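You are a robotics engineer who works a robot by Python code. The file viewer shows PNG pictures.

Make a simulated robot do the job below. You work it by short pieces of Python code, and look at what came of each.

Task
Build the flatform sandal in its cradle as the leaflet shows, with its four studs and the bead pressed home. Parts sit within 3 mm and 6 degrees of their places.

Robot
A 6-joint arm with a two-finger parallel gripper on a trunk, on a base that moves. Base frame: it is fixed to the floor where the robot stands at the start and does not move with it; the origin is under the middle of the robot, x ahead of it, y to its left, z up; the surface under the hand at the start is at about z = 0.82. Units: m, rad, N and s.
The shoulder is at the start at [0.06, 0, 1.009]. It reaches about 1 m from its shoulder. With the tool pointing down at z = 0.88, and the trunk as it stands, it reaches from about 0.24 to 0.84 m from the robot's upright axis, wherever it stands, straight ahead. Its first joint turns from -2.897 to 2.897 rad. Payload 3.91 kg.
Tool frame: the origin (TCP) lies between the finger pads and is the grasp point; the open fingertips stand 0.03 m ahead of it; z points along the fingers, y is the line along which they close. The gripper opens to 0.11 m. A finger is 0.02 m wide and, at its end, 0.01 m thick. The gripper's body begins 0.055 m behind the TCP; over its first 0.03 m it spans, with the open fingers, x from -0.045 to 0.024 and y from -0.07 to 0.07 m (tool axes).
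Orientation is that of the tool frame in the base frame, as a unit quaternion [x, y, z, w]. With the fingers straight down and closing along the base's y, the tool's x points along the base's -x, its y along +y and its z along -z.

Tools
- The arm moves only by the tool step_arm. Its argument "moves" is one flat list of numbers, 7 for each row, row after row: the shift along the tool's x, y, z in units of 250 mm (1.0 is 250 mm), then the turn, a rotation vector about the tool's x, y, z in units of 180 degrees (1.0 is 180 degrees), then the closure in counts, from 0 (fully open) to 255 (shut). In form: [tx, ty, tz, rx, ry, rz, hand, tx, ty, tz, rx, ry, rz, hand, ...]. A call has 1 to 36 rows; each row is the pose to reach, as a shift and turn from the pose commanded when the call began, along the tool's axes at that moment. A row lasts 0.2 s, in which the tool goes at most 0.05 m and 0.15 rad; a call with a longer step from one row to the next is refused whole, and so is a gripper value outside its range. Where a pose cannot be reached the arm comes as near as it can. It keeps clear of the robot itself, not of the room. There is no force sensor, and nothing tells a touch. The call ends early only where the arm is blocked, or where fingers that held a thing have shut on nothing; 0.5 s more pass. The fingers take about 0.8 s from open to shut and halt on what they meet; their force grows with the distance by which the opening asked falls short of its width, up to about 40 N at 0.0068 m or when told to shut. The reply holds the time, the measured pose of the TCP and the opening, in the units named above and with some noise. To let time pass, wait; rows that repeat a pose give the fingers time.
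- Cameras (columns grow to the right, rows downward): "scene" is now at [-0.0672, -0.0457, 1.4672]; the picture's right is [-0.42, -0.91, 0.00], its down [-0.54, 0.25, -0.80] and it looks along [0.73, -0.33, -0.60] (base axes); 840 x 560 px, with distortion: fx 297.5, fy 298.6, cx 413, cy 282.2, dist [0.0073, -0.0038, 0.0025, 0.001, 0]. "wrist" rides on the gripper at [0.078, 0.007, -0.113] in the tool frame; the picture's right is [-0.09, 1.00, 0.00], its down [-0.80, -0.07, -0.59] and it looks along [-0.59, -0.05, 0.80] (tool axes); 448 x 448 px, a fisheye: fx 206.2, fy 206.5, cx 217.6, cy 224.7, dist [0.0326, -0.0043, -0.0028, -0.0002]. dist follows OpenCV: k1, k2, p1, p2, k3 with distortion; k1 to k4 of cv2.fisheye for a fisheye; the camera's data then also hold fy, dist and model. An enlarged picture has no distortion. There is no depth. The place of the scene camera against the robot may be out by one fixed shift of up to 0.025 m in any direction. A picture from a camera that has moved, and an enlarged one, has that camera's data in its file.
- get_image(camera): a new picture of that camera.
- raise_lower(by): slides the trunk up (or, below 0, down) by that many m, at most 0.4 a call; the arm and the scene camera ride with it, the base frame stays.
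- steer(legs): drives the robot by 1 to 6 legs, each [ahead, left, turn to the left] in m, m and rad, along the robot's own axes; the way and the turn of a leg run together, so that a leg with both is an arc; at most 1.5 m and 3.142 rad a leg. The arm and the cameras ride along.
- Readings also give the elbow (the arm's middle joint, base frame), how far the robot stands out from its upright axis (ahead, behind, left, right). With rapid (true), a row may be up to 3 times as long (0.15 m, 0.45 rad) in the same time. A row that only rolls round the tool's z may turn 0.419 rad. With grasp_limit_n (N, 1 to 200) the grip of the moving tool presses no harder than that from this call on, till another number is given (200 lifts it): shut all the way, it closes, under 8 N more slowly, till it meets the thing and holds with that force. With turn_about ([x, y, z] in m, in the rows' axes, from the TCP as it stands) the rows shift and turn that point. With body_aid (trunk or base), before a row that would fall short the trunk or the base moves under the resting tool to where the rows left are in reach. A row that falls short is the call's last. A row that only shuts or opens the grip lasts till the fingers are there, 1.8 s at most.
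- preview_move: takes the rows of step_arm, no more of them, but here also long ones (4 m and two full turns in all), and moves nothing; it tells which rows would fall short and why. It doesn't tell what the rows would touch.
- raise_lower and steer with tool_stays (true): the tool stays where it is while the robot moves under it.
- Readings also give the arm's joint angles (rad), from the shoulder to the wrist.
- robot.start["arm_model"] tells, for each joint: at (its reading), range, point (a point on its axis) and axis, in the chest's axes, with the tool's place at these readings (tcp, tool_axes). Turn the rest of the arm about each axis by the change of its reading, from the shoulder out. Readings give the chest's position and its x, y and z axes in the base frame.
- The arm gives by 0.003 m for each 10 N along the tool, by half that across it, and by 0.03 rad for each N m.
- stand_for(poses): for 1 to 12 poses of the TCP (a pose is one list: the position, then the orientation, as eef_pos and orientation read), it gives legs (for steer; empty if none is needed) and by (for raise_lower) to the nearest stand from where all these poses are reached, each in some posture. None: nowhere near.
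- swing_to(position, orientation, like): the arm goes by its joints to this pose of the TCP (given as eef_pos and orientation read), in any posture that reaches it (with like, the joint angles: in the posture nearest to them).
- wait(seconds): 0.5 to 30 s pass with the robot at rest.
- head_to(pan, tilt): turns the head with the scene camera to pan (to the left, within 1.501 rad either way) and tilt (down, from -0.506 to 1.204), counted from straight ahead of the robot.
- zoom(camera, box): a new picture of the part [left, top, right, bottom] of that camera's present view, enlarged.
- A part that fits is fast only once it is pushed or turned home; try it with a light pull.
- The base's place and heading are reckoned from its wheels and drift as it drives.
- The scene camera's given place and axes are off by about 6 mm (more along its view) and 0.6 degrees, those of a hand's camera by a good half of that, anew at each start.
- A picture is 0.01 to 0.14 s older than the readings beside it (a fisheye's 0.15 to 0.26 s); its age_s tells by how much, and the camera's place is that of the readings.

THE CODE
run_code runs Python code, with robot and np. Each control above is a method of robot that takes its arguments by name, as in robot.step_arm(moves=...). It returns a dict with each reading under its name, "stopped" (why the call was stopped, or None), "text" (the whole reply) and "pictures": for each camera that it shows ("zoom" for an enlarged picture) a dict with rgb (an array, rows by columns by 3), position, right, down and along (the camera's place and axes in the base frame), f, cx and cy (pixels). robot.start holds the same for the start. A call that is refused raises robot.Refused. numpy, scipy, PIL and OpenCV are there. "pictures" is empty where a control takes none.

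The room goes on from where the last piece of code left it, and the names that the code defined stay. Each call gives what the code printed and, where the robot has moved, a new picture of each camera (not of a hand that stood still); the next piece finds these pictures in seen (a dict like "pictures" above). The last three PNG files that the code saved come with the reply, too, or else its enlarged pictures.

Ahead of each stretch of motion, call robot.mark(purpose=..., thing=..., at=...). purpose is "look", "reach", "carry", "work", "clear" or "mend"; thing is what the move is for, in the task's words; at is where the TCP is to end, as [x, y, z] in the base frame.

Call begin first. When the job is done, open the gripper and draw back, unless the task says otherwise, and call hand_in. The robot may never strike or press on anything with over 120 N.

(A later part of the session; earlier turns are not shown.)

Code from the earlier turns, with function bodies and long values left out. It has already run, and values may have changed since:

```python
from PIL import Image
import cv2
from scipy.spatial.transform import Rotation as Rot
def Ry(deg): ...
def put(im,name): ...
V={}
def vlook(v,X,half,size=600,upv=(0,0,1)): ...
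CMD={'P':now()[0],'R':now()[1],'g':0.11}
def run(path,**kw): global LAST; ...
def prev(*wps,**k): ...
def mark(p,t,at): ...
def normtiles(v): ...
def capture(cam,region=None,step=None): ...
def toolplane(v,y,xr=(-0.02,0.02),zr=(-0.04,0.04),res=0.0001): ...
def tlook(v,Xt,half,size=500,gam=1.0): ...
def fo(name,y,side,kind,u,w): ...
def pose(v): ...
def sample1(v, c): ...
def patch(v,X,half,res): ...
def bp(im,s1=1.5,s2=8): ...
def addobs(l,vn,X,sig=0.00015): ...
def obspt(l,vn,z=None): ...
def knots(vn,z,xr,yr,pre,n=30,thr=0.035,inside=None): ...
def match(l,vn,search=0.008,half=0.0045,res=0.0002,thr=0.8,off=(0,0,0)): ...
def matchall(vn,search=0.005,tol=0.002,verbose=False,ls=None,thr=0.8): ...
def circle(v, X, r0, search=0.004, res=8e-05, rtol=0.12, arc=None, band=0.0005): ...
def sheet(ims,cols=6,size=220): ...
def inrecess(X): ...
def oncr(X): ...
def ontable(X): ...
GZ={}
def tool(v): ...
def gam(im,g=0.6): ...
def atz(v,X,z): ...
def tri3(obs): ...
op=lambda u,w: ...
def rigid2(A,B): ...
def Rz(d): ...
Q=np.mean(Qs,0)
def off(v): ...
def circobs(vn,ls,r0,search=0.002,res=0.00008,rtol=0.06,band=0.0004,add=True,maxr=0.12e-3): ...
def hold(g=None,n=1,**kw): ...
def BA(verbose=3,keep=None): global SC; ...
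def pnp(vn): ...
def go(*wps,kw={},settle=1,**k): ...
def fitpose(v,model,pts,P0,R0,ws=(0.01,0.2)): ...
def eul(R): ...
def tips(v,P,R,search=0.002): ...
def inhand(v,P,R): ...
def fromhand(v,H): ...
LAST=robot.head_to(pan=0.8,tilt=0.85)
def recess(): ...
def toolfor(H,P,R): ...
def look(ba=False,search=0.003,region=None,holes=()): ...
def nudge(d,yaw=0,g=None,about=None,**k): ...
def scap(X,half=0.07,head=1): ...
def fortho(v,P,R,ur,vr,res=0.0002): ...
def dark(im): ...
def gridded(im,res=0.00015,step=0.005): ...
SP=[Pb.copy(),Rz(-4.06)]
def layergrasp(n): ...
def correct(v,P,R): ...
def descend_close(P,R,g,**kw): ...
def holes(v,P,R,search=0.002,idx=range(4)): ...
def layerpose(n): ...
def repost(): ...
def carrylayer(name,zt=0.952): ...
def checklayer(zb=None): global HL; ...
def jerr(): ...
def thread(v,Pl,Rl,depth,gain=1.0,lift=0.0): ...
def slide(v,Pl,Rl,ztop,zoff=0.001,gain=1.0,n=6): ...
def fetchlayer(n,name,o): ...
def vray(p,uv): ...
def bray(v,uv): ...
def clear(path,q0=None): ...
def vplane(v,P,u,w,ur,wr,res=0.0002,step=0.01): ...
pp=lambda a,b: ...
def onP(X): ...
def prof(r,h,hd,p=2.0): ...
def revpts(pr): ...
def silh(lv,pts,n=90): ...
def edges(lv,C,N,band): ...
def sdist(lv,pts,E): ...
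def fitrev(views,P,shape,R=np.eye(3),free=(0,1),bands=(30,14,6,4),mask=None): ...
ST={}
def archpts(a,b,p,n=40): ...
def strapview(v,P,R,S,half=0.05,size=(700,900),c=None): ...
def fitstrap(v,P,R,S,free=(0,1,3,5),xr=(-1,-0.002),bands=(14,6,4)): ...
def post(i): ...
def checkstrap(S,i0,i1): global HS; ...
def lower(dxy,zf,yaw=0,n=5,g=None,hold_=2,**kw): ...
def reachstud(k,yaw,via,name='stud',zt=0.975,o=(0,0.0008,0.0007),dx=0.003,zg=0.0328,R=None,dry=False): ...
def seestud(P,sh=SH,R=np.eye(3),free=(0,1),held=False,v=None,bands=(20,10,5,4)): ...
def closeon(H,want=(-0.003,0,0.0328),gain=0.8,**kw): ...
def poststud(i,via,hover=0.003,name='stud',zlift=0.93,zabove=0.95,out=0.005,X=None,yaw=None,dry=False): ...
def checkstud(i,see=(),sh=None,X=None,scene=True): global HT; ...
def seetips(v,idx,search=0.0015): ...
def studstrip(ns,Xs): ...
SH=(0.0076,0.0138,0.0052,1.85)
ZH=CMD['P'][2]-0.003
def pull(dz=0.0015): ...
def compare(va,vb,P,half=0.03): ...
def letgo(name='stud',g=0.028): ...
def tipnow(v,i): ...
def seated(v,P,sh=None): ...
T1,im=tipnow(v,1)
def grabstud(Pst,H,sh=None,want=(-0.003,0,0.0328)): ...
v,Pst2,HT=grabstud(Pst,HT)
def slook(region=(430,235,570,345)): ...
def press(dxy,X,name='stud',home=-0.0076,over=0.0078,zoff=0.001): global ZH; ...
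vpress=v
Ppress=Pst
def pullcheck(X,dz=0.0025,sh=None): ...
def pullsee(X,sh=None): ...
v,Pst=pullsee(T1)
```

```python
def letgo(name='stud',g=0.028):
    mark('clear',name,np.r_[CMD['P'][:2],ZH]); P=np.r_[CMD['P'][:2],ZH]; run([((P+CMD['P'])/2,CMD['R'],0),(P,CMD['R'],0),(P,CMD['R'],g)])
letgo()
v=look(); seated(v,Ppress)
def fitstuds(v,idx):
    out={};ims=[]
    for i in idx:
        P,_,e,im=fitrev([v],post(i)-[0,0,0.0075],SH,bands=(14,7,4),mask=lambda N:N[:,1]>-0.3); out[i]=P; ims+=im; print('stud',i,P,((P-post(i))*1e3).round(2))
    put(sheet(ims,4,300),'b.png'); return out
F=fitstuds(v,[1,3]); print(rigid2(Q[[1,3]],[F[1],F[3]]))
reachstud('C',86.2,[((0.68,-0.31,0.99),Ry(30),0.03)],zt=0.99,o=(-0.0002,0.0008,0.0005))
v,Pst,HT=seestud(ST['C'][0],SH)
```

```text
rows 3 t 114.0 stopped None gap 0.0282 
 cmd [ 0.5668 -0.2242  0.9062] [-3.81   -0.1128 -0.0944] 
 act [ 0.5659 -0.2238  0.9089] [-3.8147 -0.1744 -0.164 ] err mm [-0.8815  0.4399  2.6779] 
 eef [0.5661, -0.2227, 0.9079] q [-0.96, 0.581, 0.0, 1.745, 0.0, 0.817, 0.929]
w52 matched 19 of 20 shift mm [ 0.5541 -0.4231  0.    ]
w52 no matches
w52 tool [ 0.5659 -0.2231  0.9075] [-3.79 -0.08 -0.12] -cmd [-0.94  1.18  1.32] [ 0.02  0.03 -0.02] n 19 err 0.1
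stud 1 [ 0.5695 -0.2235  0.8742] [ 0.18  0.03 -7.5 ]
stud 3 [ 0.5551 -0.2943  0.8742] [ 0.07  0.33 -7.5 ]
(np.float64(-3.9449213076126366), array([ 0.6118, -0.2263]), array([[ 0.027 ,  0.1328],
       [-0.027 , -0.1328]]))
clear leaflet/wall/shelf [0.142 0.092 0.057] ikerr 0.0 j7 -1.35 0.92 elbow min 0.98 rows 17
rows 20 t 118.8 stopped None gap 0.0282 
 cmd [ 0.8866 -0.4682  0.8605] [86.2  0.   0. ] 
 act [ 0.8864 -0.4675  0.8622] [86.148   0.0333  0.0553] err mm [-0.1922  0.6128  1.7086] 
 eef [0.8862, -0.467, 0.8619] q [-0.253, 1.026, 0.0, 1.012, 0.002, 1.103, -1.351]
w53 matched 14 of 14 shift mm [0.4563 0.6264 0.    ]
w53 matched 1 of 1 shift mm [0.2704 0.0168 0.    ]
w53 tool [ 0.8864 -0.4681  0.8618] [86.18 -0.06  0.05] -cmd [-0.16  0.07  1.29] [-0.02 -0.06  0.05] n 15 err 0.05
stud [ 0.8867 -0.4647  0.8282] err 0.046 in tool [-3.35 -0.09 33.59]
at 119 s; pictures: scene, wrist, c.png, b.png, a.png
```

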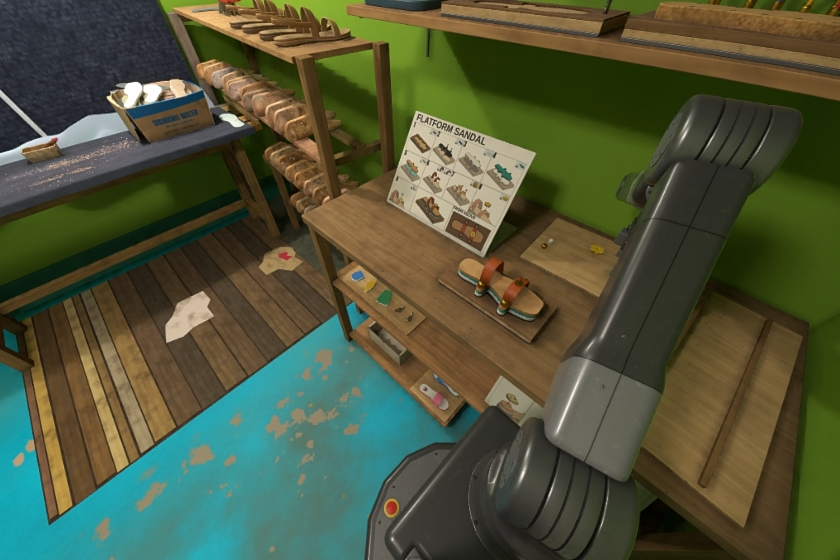

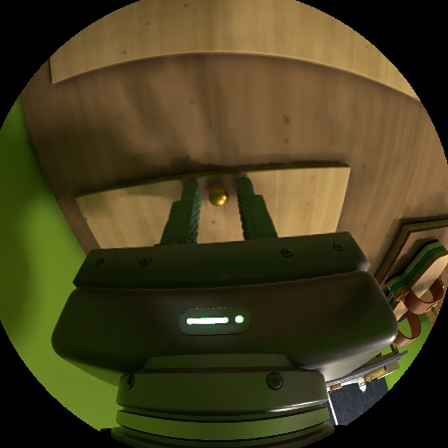

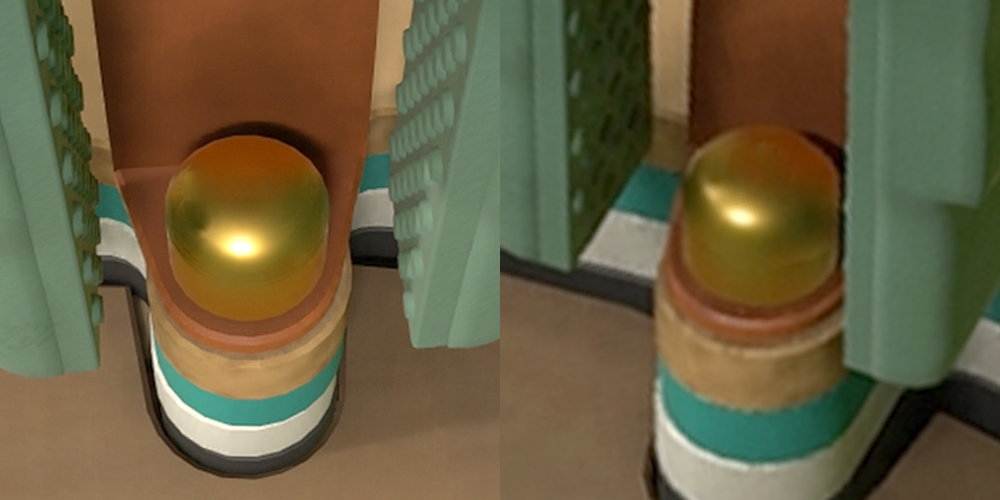

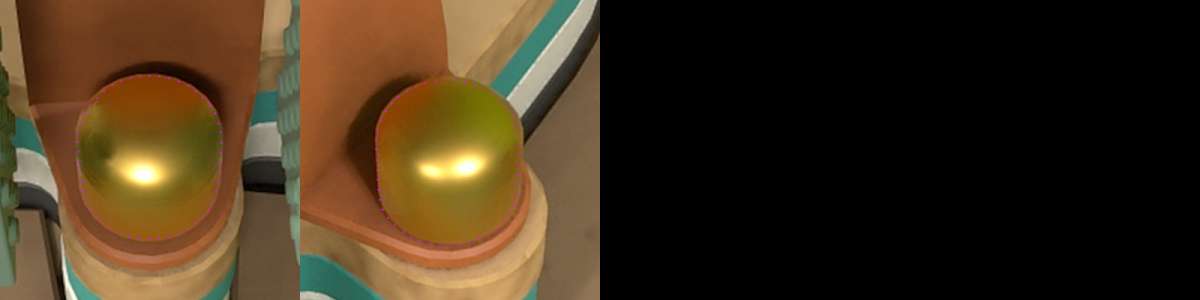

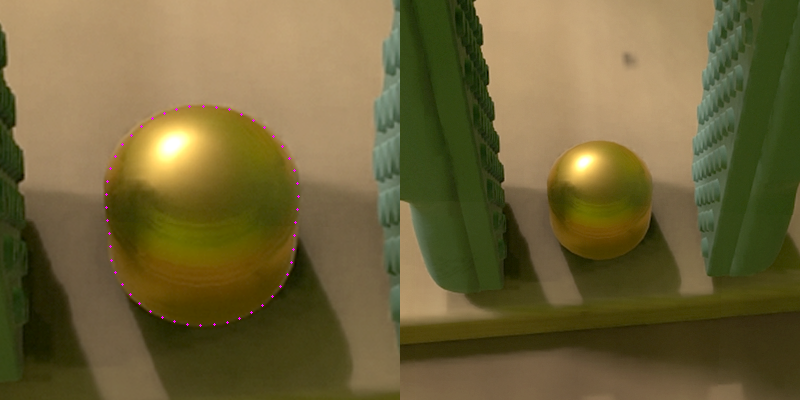

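```python
a,t,_=rigid2(Q[[1,3]],[F[1],F[3]]); SP[:]=[np.r_[t,SP[0][2]],Rz(a)]
v,Pst2,HT=grabstud(Pst,HT)
print(knots(v.name,GZ['T'],(0.69,0.765),(-0.5,-0.3),'T',30,0.012))
s=slook(); put(cv2.resize(gam(patch(s,post(2),0.005,0.00005),0.6),(400,400)),'b.png')
COFF=np.array([-0.0003,0.0003,0.001])
w=poststud(0,[((0.73,-0.305,0.965),Ry(155),None)],zabove=0.965,out=0.009,dry=True); prev(*w,ramp=3,rnd=0.035)
```

```text
rows 2 t 119.7 stopped None gap 0.0148 
 cmd [ 0.8866 -0.4679  0.86  ] [86.2  0.   0. ] 
 act [ 0.8869 -0.4672  0.8618] [86.0875 -0.1573  0.1046] err mm [0.2458 0.79   1.8086] 
 eef [0.8872, -0.4671, 0.8609] q [-0.253, 1.028, 0.0, 1.011, 0.002, 1.103, -1.351]
w54 matched 13 of 13 shift mm [0.732  0.9758 0.    ]
w54 no matches
w54 tool [ 0.8862 -0.4678  0.861 ] [86.18 -0.11  0.07] -cmd [-0.49  0.1   1.02] [-0.02 -0.11  0.07] n 13 err 0.09
stud [ 0.8863 -0.4647  0.8282] err 0.067 in tool [-3.13 -0.02 32.85]
1
s8 matched 21 of 21 shift mm [ 0.2876 -0.6196  0.    ]
clear leaflet/wall/shelf [0.082 0.092 0.055] ikerr 0.0 j7 -2.37 -1.35 elbow min 0.99 rows 17
17 every row is in reach
at 120 s; pictures: scene, wrist, a.png, b.png
```

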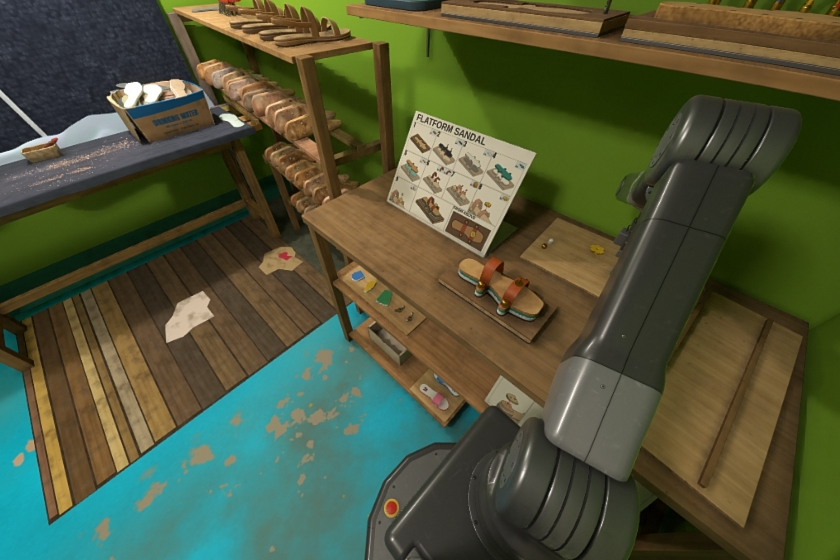

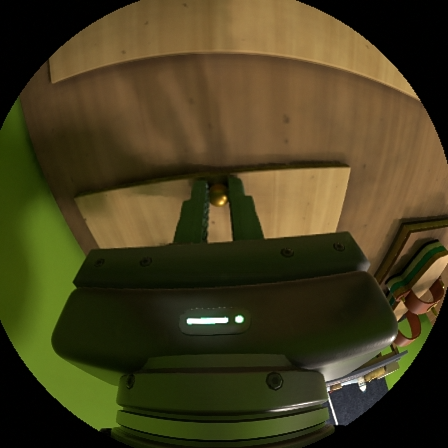

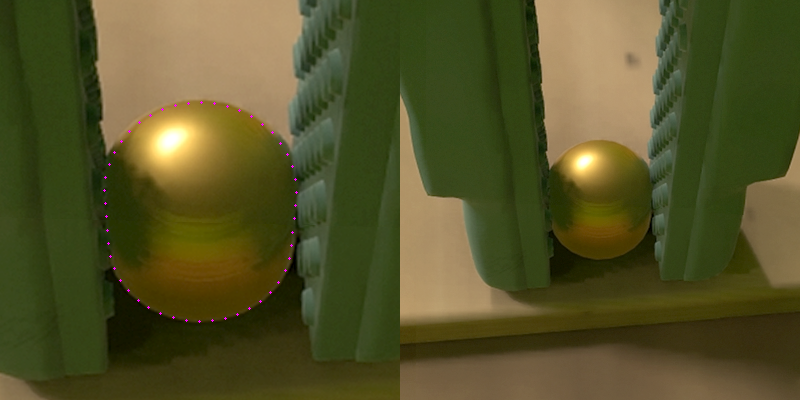

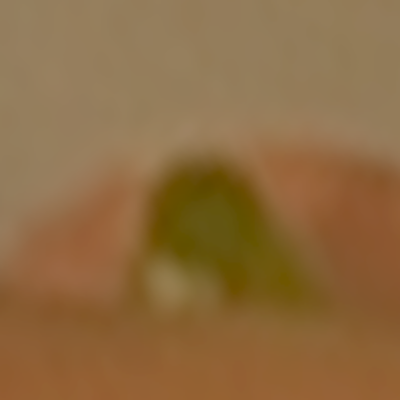

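```python
poststud(0,[((0.73,-0.305,0.965),Ry(155),None)],zabove=0.965,out=0.009,hover=0.004)
v,Pst=checkstud(0,[2])
```

```text
clear leaflet/wall/shelf [0.082 0.092 0.055] ikerr 0.0 j7 -2.37 -1.35 elbow min 0.99 rows 17
rows 20 t 123.8 stopped None gap 0.0148 
 cmd [ 0.6576 -0.2297  0.9175] [176.06    -0.0674  -0.1108] 
 act [ 0.6596 -0.2292  0.9192] [175.8984  -0.3108  -0.1605] err mm [1.9816 0.5114 1.6451] 
 eef [0.6567, -0.2278, 0.9196] q [-0.81, 0.679, 0.0, 1.515, 0.003, 0.955, -2.358]
w55 matched 22 of 22 shift mm [ 0.0404 -0.2839  0.    ]
w55 matched 1 of 1 shift mm [0.0151 0.0428 0.    ]
w55 tool [ 0.6582 -0.2282  0.9189] [175.85  -0.35  -0.19] -cmd [0.55 1.51 1.4 ] [-0.21 -0.28 -0.08] n 23 err 0.09
in tool [-3.06 -0.04 32.85] was [-3.13 -0.02 32.85] | bottom - tip mm [0.76 1.19 4.42] tilt [0.28 0.08]
tip 2 [-0.16  0.    0.  ] 3.06 0.015
at 124 s; pictures: scene, wrist, b.png, a.png
```

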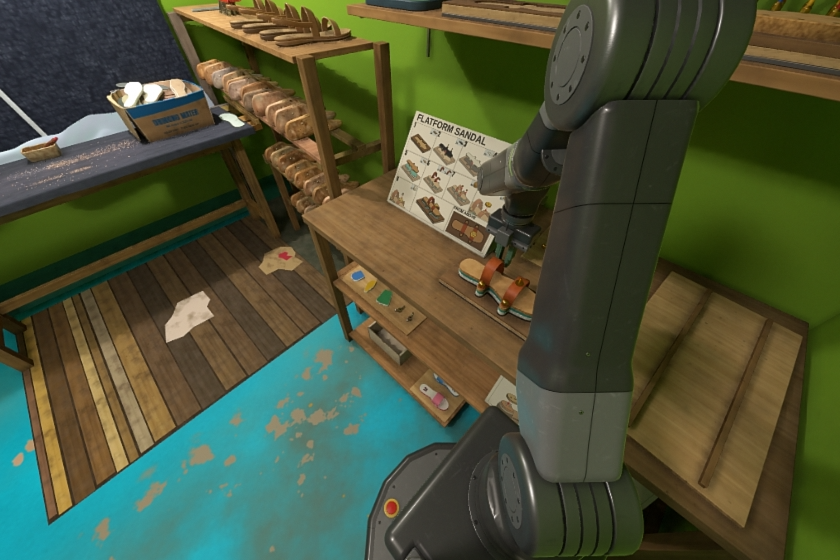

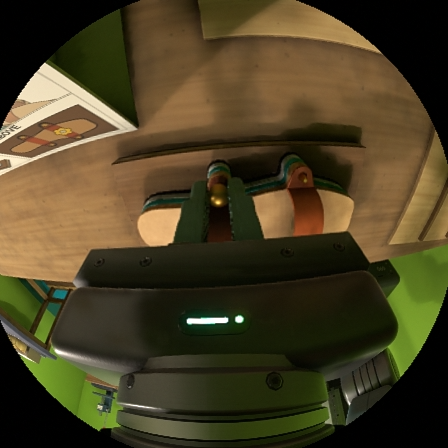

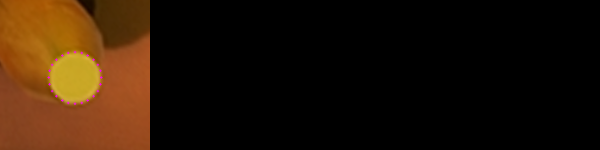

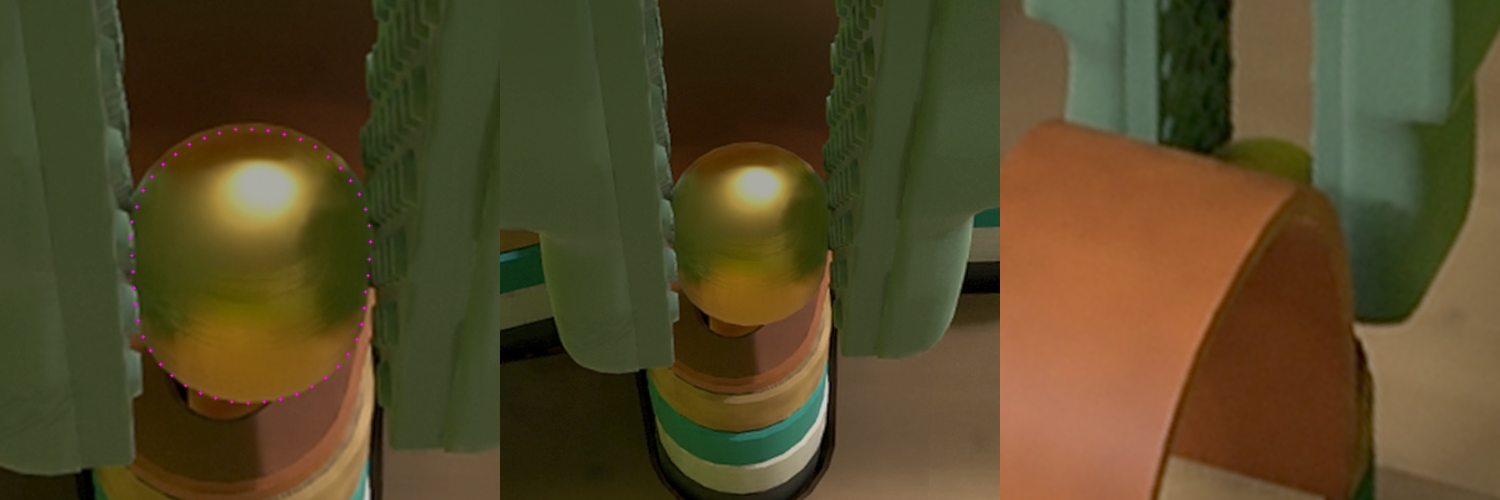

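```python
lower([-0.0006,-0.0008],CMD['P'][2]-0.0078,n=5)
v,Pst=checkstud(0,[2],scene=False); v.touch=1
```

```text
rows 7 t 125.3 stopped None gap 0.0148 
 cmd [ 0.657  -0.2305  0.9097] [176.06    -0.0674  -0.1108] 
 act [ 0.6575 -0.2297  0.9118] [175.8768  -0.3302  -0.2708] err mm [0.4481 0.7235 2.048 ] 
 eef [0.6561, -0.2291, 0.9113] q [-0.81, 0.691, 0.0, 1.524, 0.002, 0.932, -2.358]
w56 matched 21 of 21 shift mm [-0.4548 -1.0615  0.    ]
w56 matched 1 of 1 shift mm [-0.0265  0.0949  0.    ]
w56 tool [ 0.6574 -0.229   0.9105] [175.85  -0.36  -0.22] -cmd [0.38 1.5  0.77] [-0.21 -0.3  -0.11] n 22 err 0.13
in tool [-3.01 -0.07 32.84] was [-3.13 -0.02 32.85] | bottom - tip mm [ 0.04  0.39 -4.02] tilt [0.3  0.11]
tip 2 [-0.15  0.    0.  ] 3.05 0.012
at 125 s; pictures: scene, wrist, b.png, a.png
```

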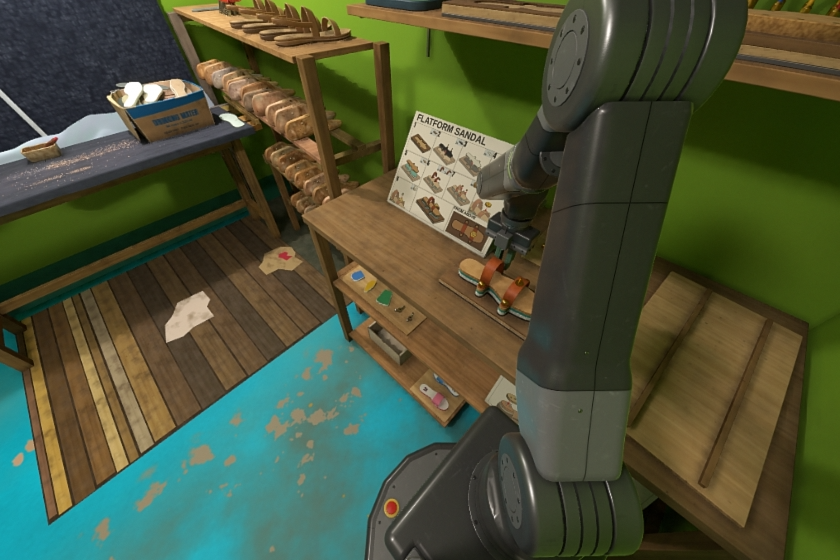

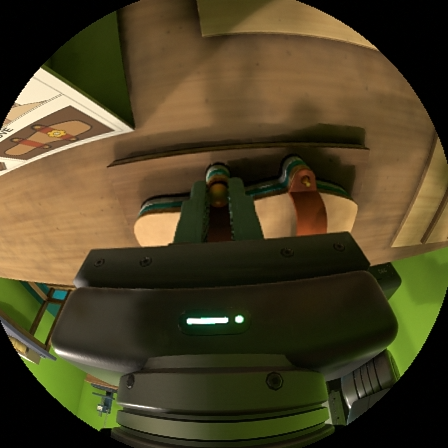

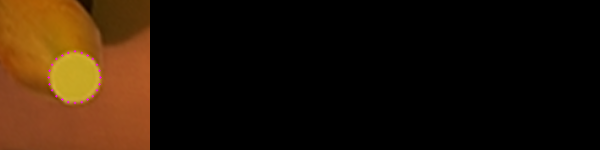

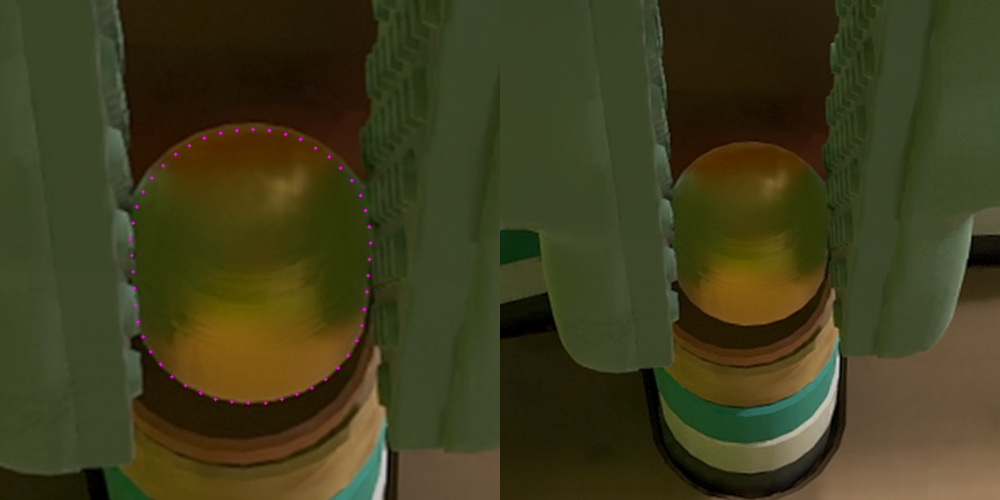

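```python
X=post(0)
press([-0.0001,-0.0003],X)
v,Pst=checkstud(0,[2],scene=False); v.touch=1; vpress=v; Ppress=Pst
if Pst[2]-X[2]<-0.007:
    pull(0.004); v,Pst=pullsee(X); seetips(v,[2],0.003)
```

```text
rows 7 t 126.8 stopped None gap 0.0148 
 cmd [ 0.6569 -0.2308  0.8981] [176.06    -0.0674  -0.1108] 
 act [ 0.6566 -0.2295  0.9078] [175.8873   0.1381  -0.0407] err mm [-0.3315  1.2621  9.664 ] 
 eef [0.6566, -0.229, 0.9059] q [-0.81, 0.696, 0.0, 1.531, 0.0, 0.915, -2.36]
w57 matched 5 of 7 shift mm [ 0.0093 -0.3713  0.    ]
w57 matched 16 of 16 shift mm [ 0.0937 -0.1057  0.    ]
w57 tool [ 0.6571 -0.2296  0.9072] [175.98   0.08  -0.  ] -cmd [0.22 1.17 9.06] [-0.08  0.14  0.11] n 21 err 0.12
in tool [-3.04 -0.08 32.84] was [-3.13 -0.02 32.85] | bottom - tip mm [-0.   -0.11 -7.35] tilt [-0.14 -0.11]
tip 2 [-0.23  0.01  0.  ] 3.06 0.012
rows 6 t 128.1 stopped None gap 0.0148 
 cmd [ 0.6569 -0.2308  0.9099] [176.06    -0.0674  -0.1108] 
 act [ 0.6563 -0.2301  0.9109] [175.8649  -0.0633   0.0401] err mm [-0.6239  0.6517  0.9533] 
 eef [0.6564, -0.2296, 0.9095] q [-0.81, 0.688, 0.0, 1.534, 0.002, 0.92, -2.36]
w58 matched 23 of 23 shift mm [ 0.0215 -0.2754  0.    ]
w58 no matches
w58 tool [ 0.6565 -0.23    0.9098] [175.97  -0.05   0.01] -cmd [-0.44  0.81 -0.19] [-0.09  0.02  0.12] n 23 err 0.13
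in tool [-2.97 -0.06 32.84] was [-3.13 -0.02 32.85] | bottom - tip mm [-0.66 -0.49 -4.79] tilt [-0.02 -0.12]
rise mm [-0.66 -0.38  2.56]
tip 2 [-2.41 -1.37  0.  ] 3.08 0.012
at 128 s; pictures: scene, wrist, a.png, c.png, b.png
```

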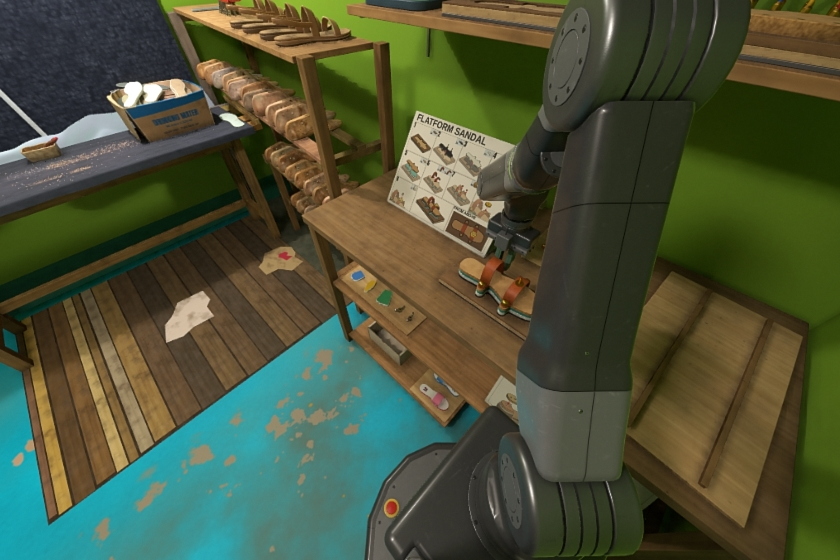

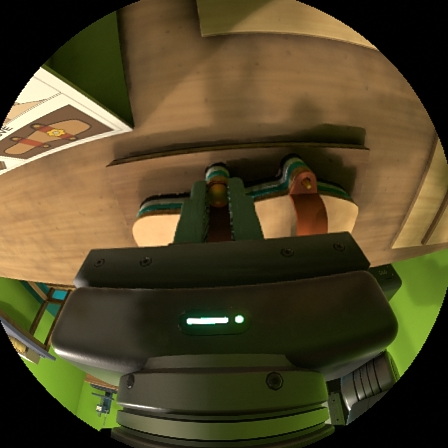

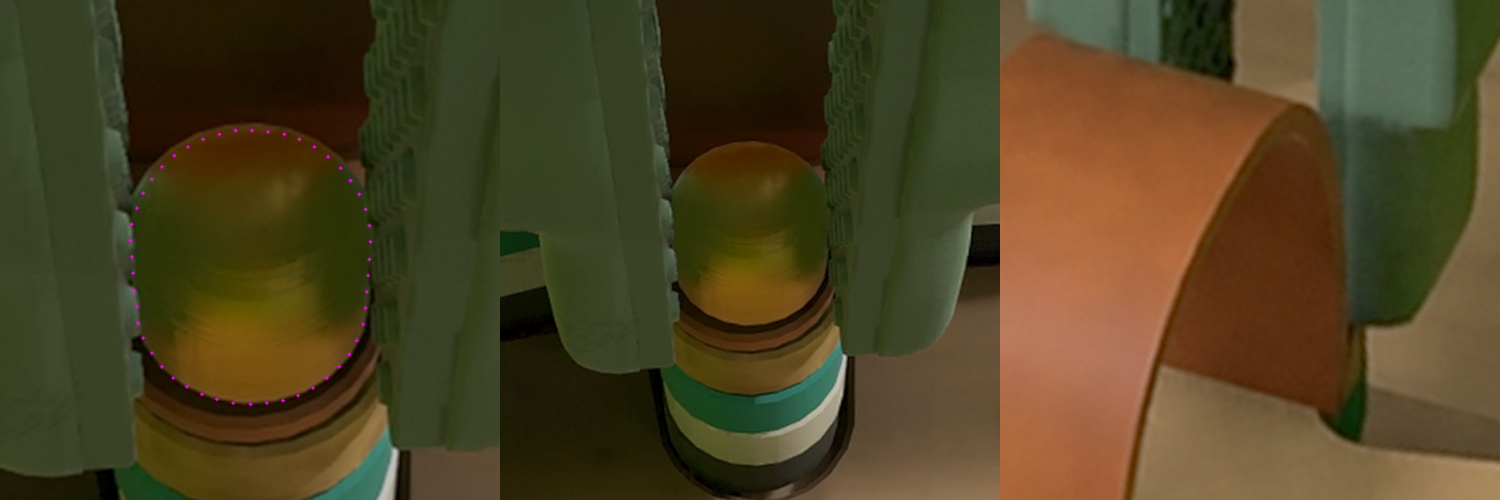

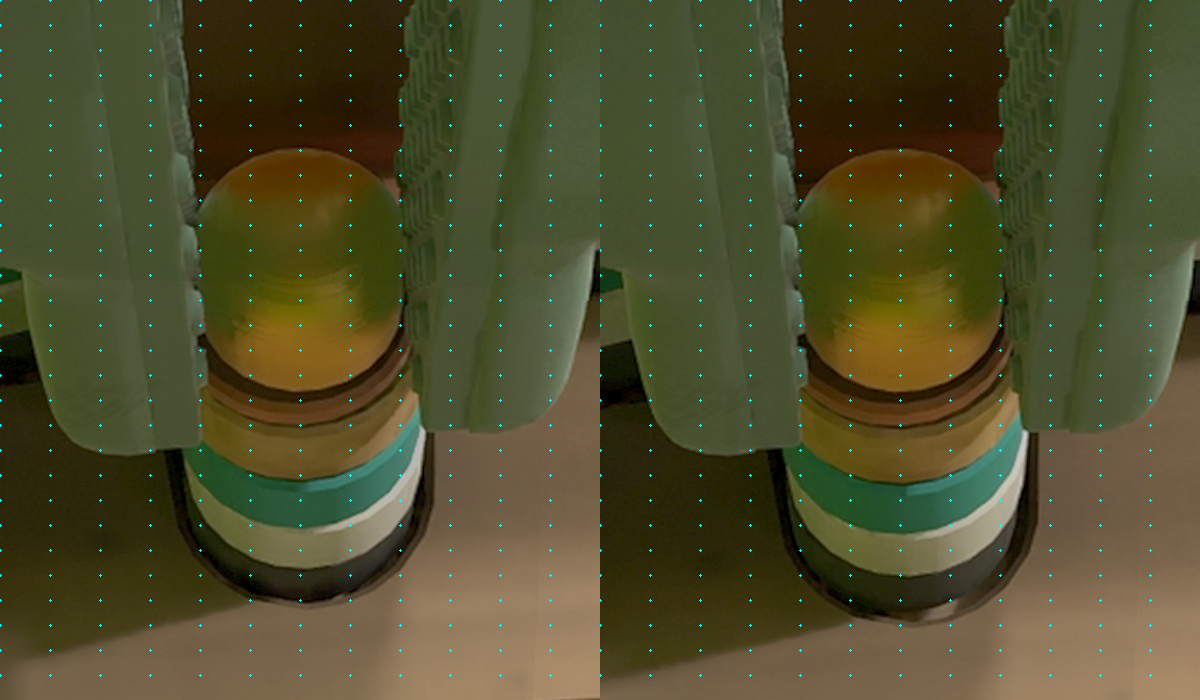

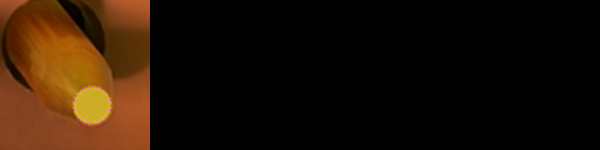

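```python
letgo()
v=look(); T2,im=tipnow(v,2); put(np.hstack([cv2.resize(im,(500,500)),gam(vlook(v,Ppress,0.025,500)['rgb'],0.6)]),'c.png')
F=fitstuds(v,[0])
def Rlean(yaw,t): return Ry(yaw)@Rot.from_euler('y',-t,degrees=True).as_matrix()
RDs=Rlean(140,5); print(RDs[:,2])
w=reachstud('D',140,[((0.76,-0.305,0.955),Rlean(155,3),0.028)],zt=0.962,o=(0,0.0008,0.0008),R=RDs,zg=0.0333,dry=True); prev(*w,ramp=2.5,rnd=0.035)
```

```text
rows 3 t 129.0 stopped None gap 0.0288 
 cmd [ 0.6569 -0.2308  0.9059] [176.06    -0.0674  -0.1108] 
 act [ 0.6576 -0.2299  0.9075] [175.9138  -0.3726  -0.3685] err mm [0.6566 0.8814 1.5857] 
 eef [0.6569, -0.2289, 0.9063] q [-0.81, 0.696, 0.0, 1.527, 0.002, 0.923, -2.36]
w59 matched 20 of 20 shift mm [-0.3618 -0.411   0.    ]
w59 matched 1 of 1 shift mm [-0.0966  0.0839  0.    ]
w59 tool [ 0.6574 -0.2295  0.907 ] [175.98  -0.37  -0.28] -cmd [0.49 1.25 1.09] [-0.08 -0.31 -0.17] n 21 err 0.16
tip 2 [ 0.6532 -0.3012  0.8817] [-0.07 -0.    0.  ] 3.05 0.012
stud 0 [ 0.6543 -0.2294  0.8742] [ 0.13 -0.16 -7.5 ]
[-0.0668  0.056  -0.9962]
clear leaflet/wall/shelf [0.026 0.108 0.069] ikerr 0.0 j7 -2.36 -2.05 elbow min 0.86 rows 10
10 every row is in reach
at 129 s; pictures: scene, wrist, c.png, b.png
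```

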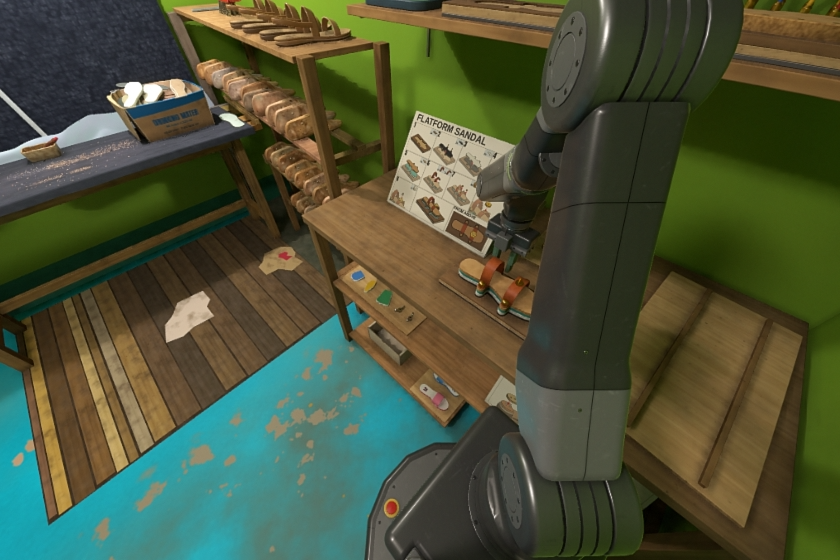

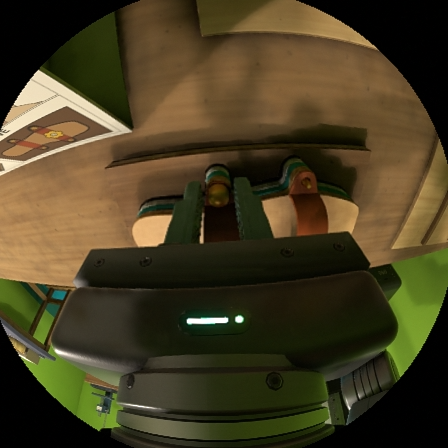

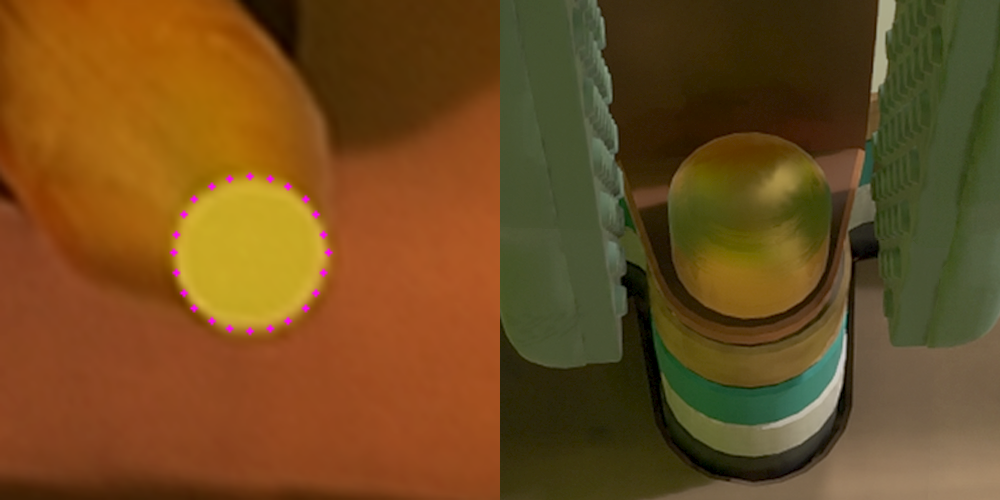

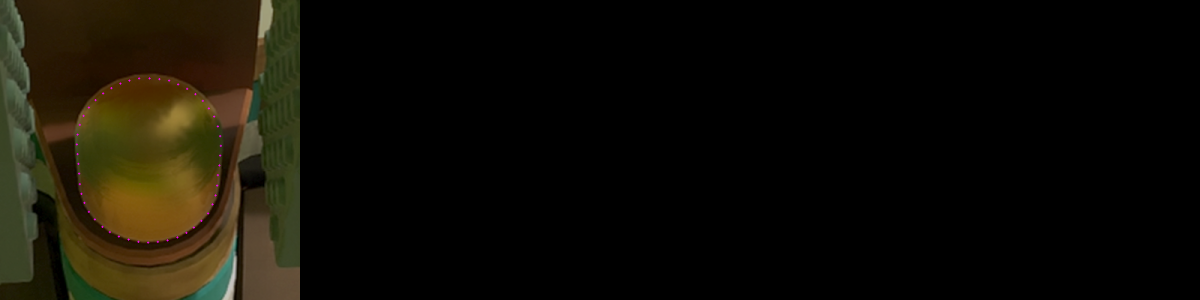

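```python
reachstud('D',140,[((0.76,-0.305,0.955),Rlean(155,3),0.028)],zt=0.962,o=(0,0.0008,0.0008),R=RDs,zg=0.0333)
v,Pst,HT=seestud(ST['D'][0],SH); VD=v
Pbd,SB,e,ims=fitrev([v,V['w28'],V['s6'],V['w1']],ST['bead'][0],ST['bead'][1],free=(0,1,3,4,5),bands=(8,5,4)); print(Pbd,SB,e); put(sheet(ims,4,350),'b.png')
s=scap((0.84,-0.2,1.07),0.08); put(gam(vlook(s,(0.84,-0.2,1.07),0.1,600)['rgb'],0.7),'c.png')
```

```text
clear leaflet/wall/shelf [0.026 0.108 0.069] ikerr 0.0 j7 -2.36 -2.05 elbow min 0.86 rows 10
rows 13 t 131.7 stopped None gap 0.0288 
 cmd [ 0.8641 -0.2784  0.8603] [140.      -3.8254   3.2099] 
 act [ 0.8644 -0.2777  0.861 ] [140.1037  -3.9222   3.2759] err mm [0.2878 0.6561 0.7218] 
 eef [0.8644, -0.2765, 0.8618] q [-0.52, 1.079, 0.0, 0.887, 0.086, 1.215, -2.056]
w60 matched 21 of 21 shift mm [-0.0186 -0.3145  0.    ]
w60 no matches
w60 tool [ 0.8643 -0.277   0.8609] [140.09  -3.88   3.17] -cmd [0.23 1.4  0.64] [ 0.09 -0.05 -0.04] n 21 err 0.07
stud [ 0.86   -0.274   0.8282] err 0.042 in tool [-2.32  0.45 33.08]
[ 0.8928 -0.2799  0.8282] (np.float64(0.007094857052264669), np.float64(0.014536659058023205), np.float64(0.006368942055936962), np.float64(2.0)) 0.043756924810372196
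at 132 s; pictures: scene, wrist, a.png, b.png, c.png
```

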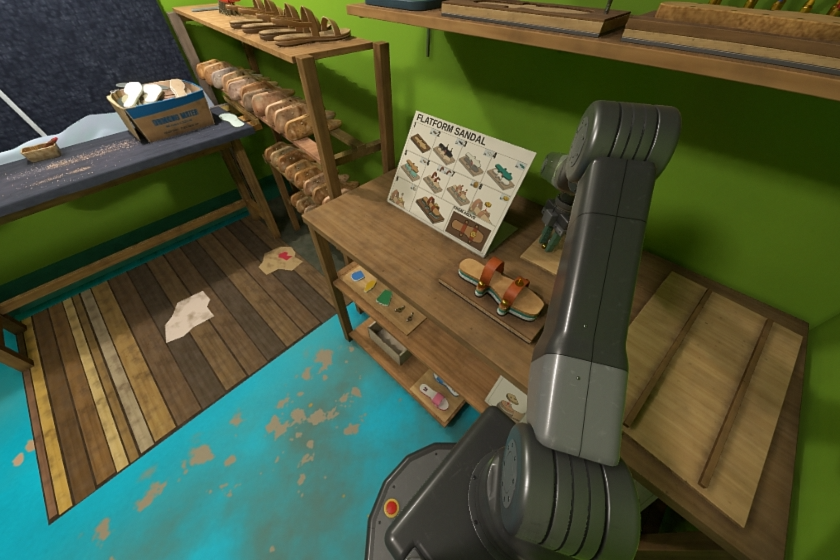

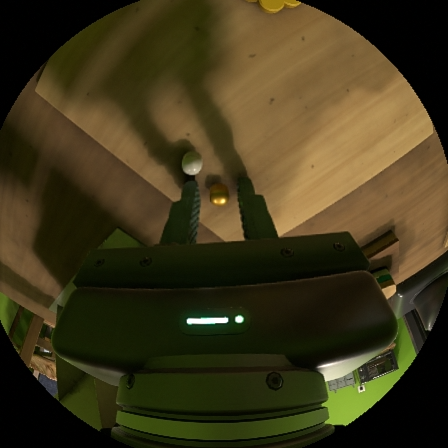

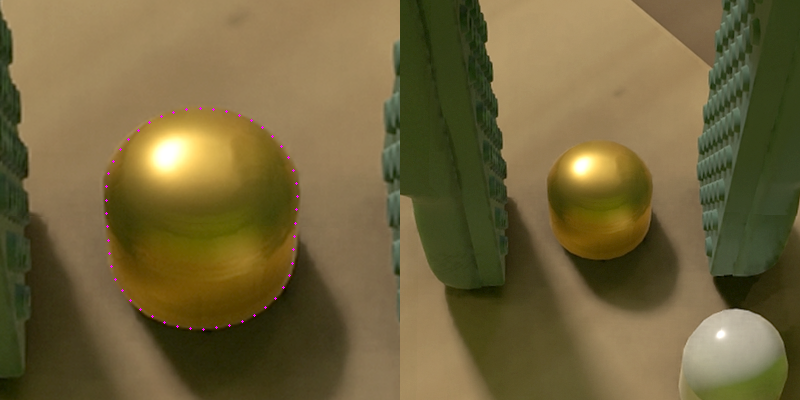

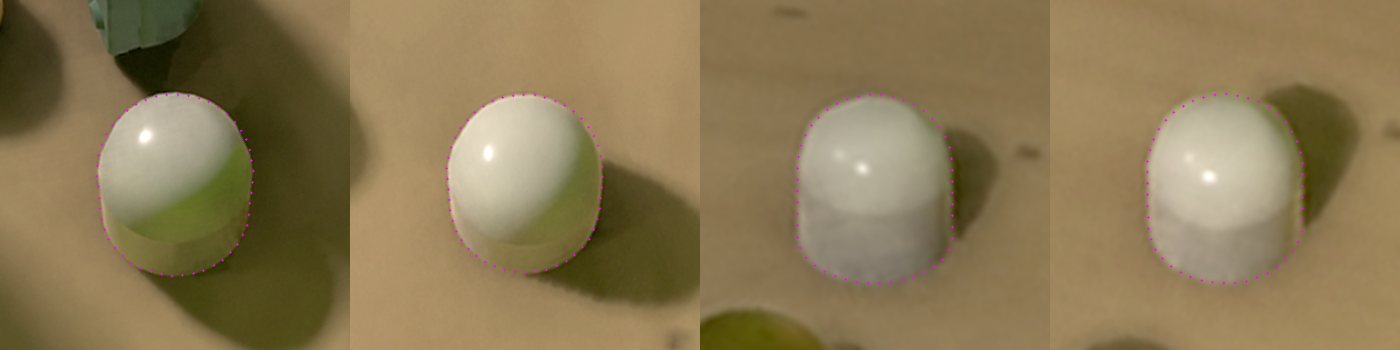

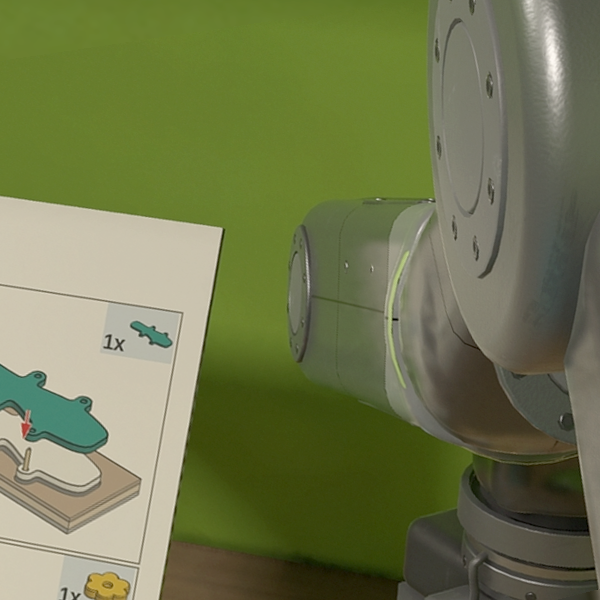

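```python
v,Pst2,HT=grabstud(Pst,HT,want=(-0.0025,0,0.0333))
assert 0.0135<LAST['finger_gap']<0.016 and abs(HT[0][0]+0.0028)<0.002
put(np.array(Image.open('a.png')),'c.png')
COFF=np.array([0.0002,0.0012,0.001])
poststud(2,[((0.77,-0.305,0.955),Rlean(160,5),None)],zabove=0.96,out=0.008,hover=0.0035,X=T2)
v,Pst=checkstud(2,X=T2)
```

```text
rows 2 t 132.6 stopped None gap 0.0146 
 cmd [ 0.864  -0.2787  0.8604] [140.      -3.8254   3.2099] 
 act [ 0.8654 -0.2793  0.8602] [140.176   -3.8942   3.0614] err mm [ 1.447  -0.6313 -0.1626] 
 eef [0.8648, -0.2768, 0.8603] q [-0.518, 1.08, 0.0, 0.883, 0.084, 1.218, -2.056]
w61 matched 20 of 20 shift mm [-0.1527 -0.4623  0.    ]
w61 no matches
w61 tool [ 0.8652 -0.2776  0.8609] [140.1   -3.92   3.12] -cmd [1.21 1.13 0.5 ] [ 0.1  -0.1  -0.09] n 20 err 0.05
stud [ 0.8602 -0.2735  0.8282] err 0.076 in tool [-3.53 -0.04 33.18]
clear leaflet/wall/shelf [0.026 0.108 0.066] ikerr 0.0 j7 -2.55 -2.05 elbow min 0.87 rows 10
rows 13 t 135.3 stopped None gap 0.0146 
 cmd [ 0.6595 -0.3028  0.9169] [176.06    -5.007    0.2207] 
 act [ 0.6588 -0.3027  0.9171] [175.9965  -5.0509   0.2633] err mm [-0.629   0.1645  0.1747] 
 eef [0.6576, -0.3017, 0.9178] q [-0.665, 0.646, 0.0, 1.576, 0.061, 0.991, -2.541]
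w62 matched 26 of 26 shift mm [0.3142 0.0702 0.    ]
w62 matched 1 of 1 shift mm [0.1019 0.0799 0.    ]
w62 tool [ 0.6584 -0.3021  0.9167] [176.02  -5.04   0.22] -cmd [-1.07  0.75 -0.21] [-0.04 -0.03  0.  ] n 27 err 0.15
in tool [-3.46 -0.02 33.17] was [-3.53 -0.04 33.18] | bottom - tip mm [-1.21 -0.47  2.29] tilt [0.03 0.  ]
at 135 s; pictures: scene, wrist, c.png, a.png
```

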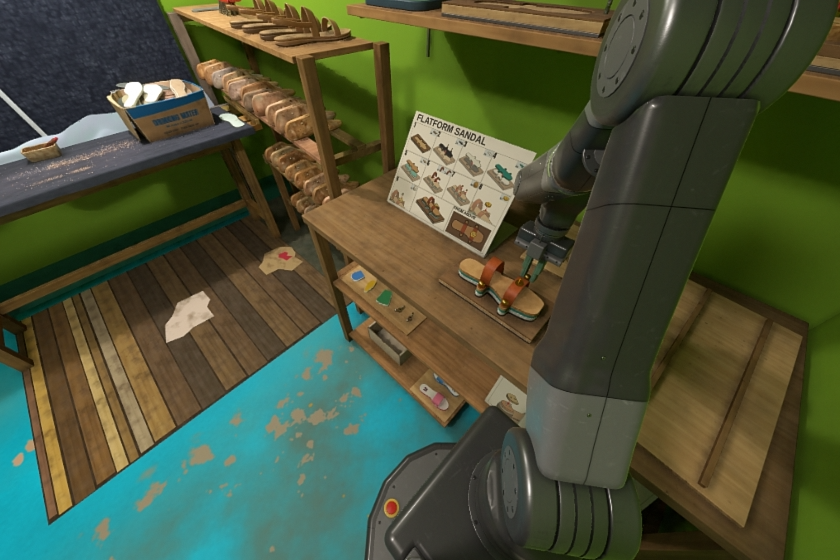

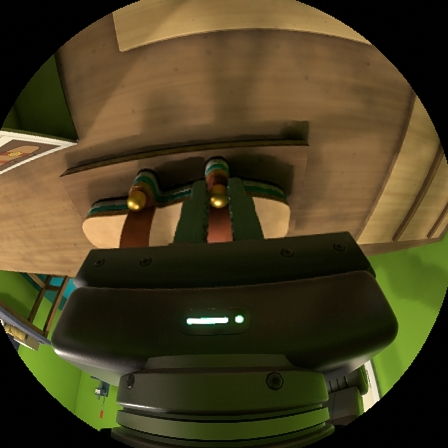

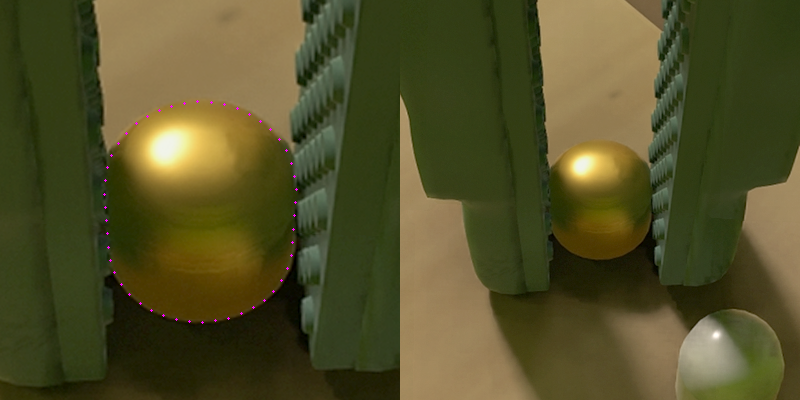

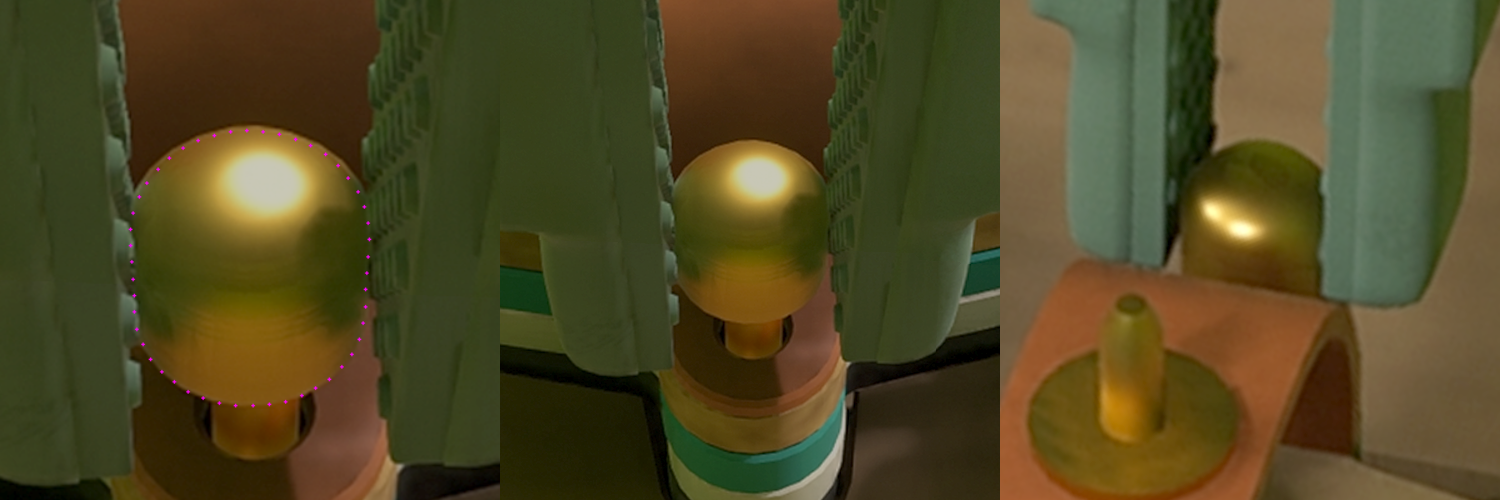

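```python
lower([0.0009,0.0004],CMD['P'][2]-0.0066,n=5)
v,Pst=checkstud(2,X=T2,scene=False); v.touch=1
```

```text
rows 7 t 136.8 stopped None gap 0.0146 
 cmd [ 0.6604 -0.3024  0.9103] [176.06    -5.007    0.2207] 
 act [ 0.6608 -0.301   0.9115] [175.9627  -5.0391   0.2347] err mm [0.4998 1.4555 1.1499] 
 eef [0.659, -0.3019, 0.9126] q [-0.663, 0.658, 0.0, 1.574, 0.061, 0.983, -2.541]
w63 matched 24 of 24 shift mm [-0.0203 -0.0666  0.    ]
w63 matched 2 of 2 shift mm [0.3592 0.0512 0.    ]
w63 tool [ 0.6603 -0.3014  0.9114] [175.99  -5.08   0.2 ] -cmd [-0.08  1.04  1.03] [-0.07 -0.07 -0.02] n 26 err 0.17
in tool [-3.39 -0.04 33.16] was [-3.53 -0.04 33.18] | bottom - tip mm [ 0.72  0.23 -3.06] tilt [0.07 0.02]
at 137 s; pictures: scene, wrist, a.png
```

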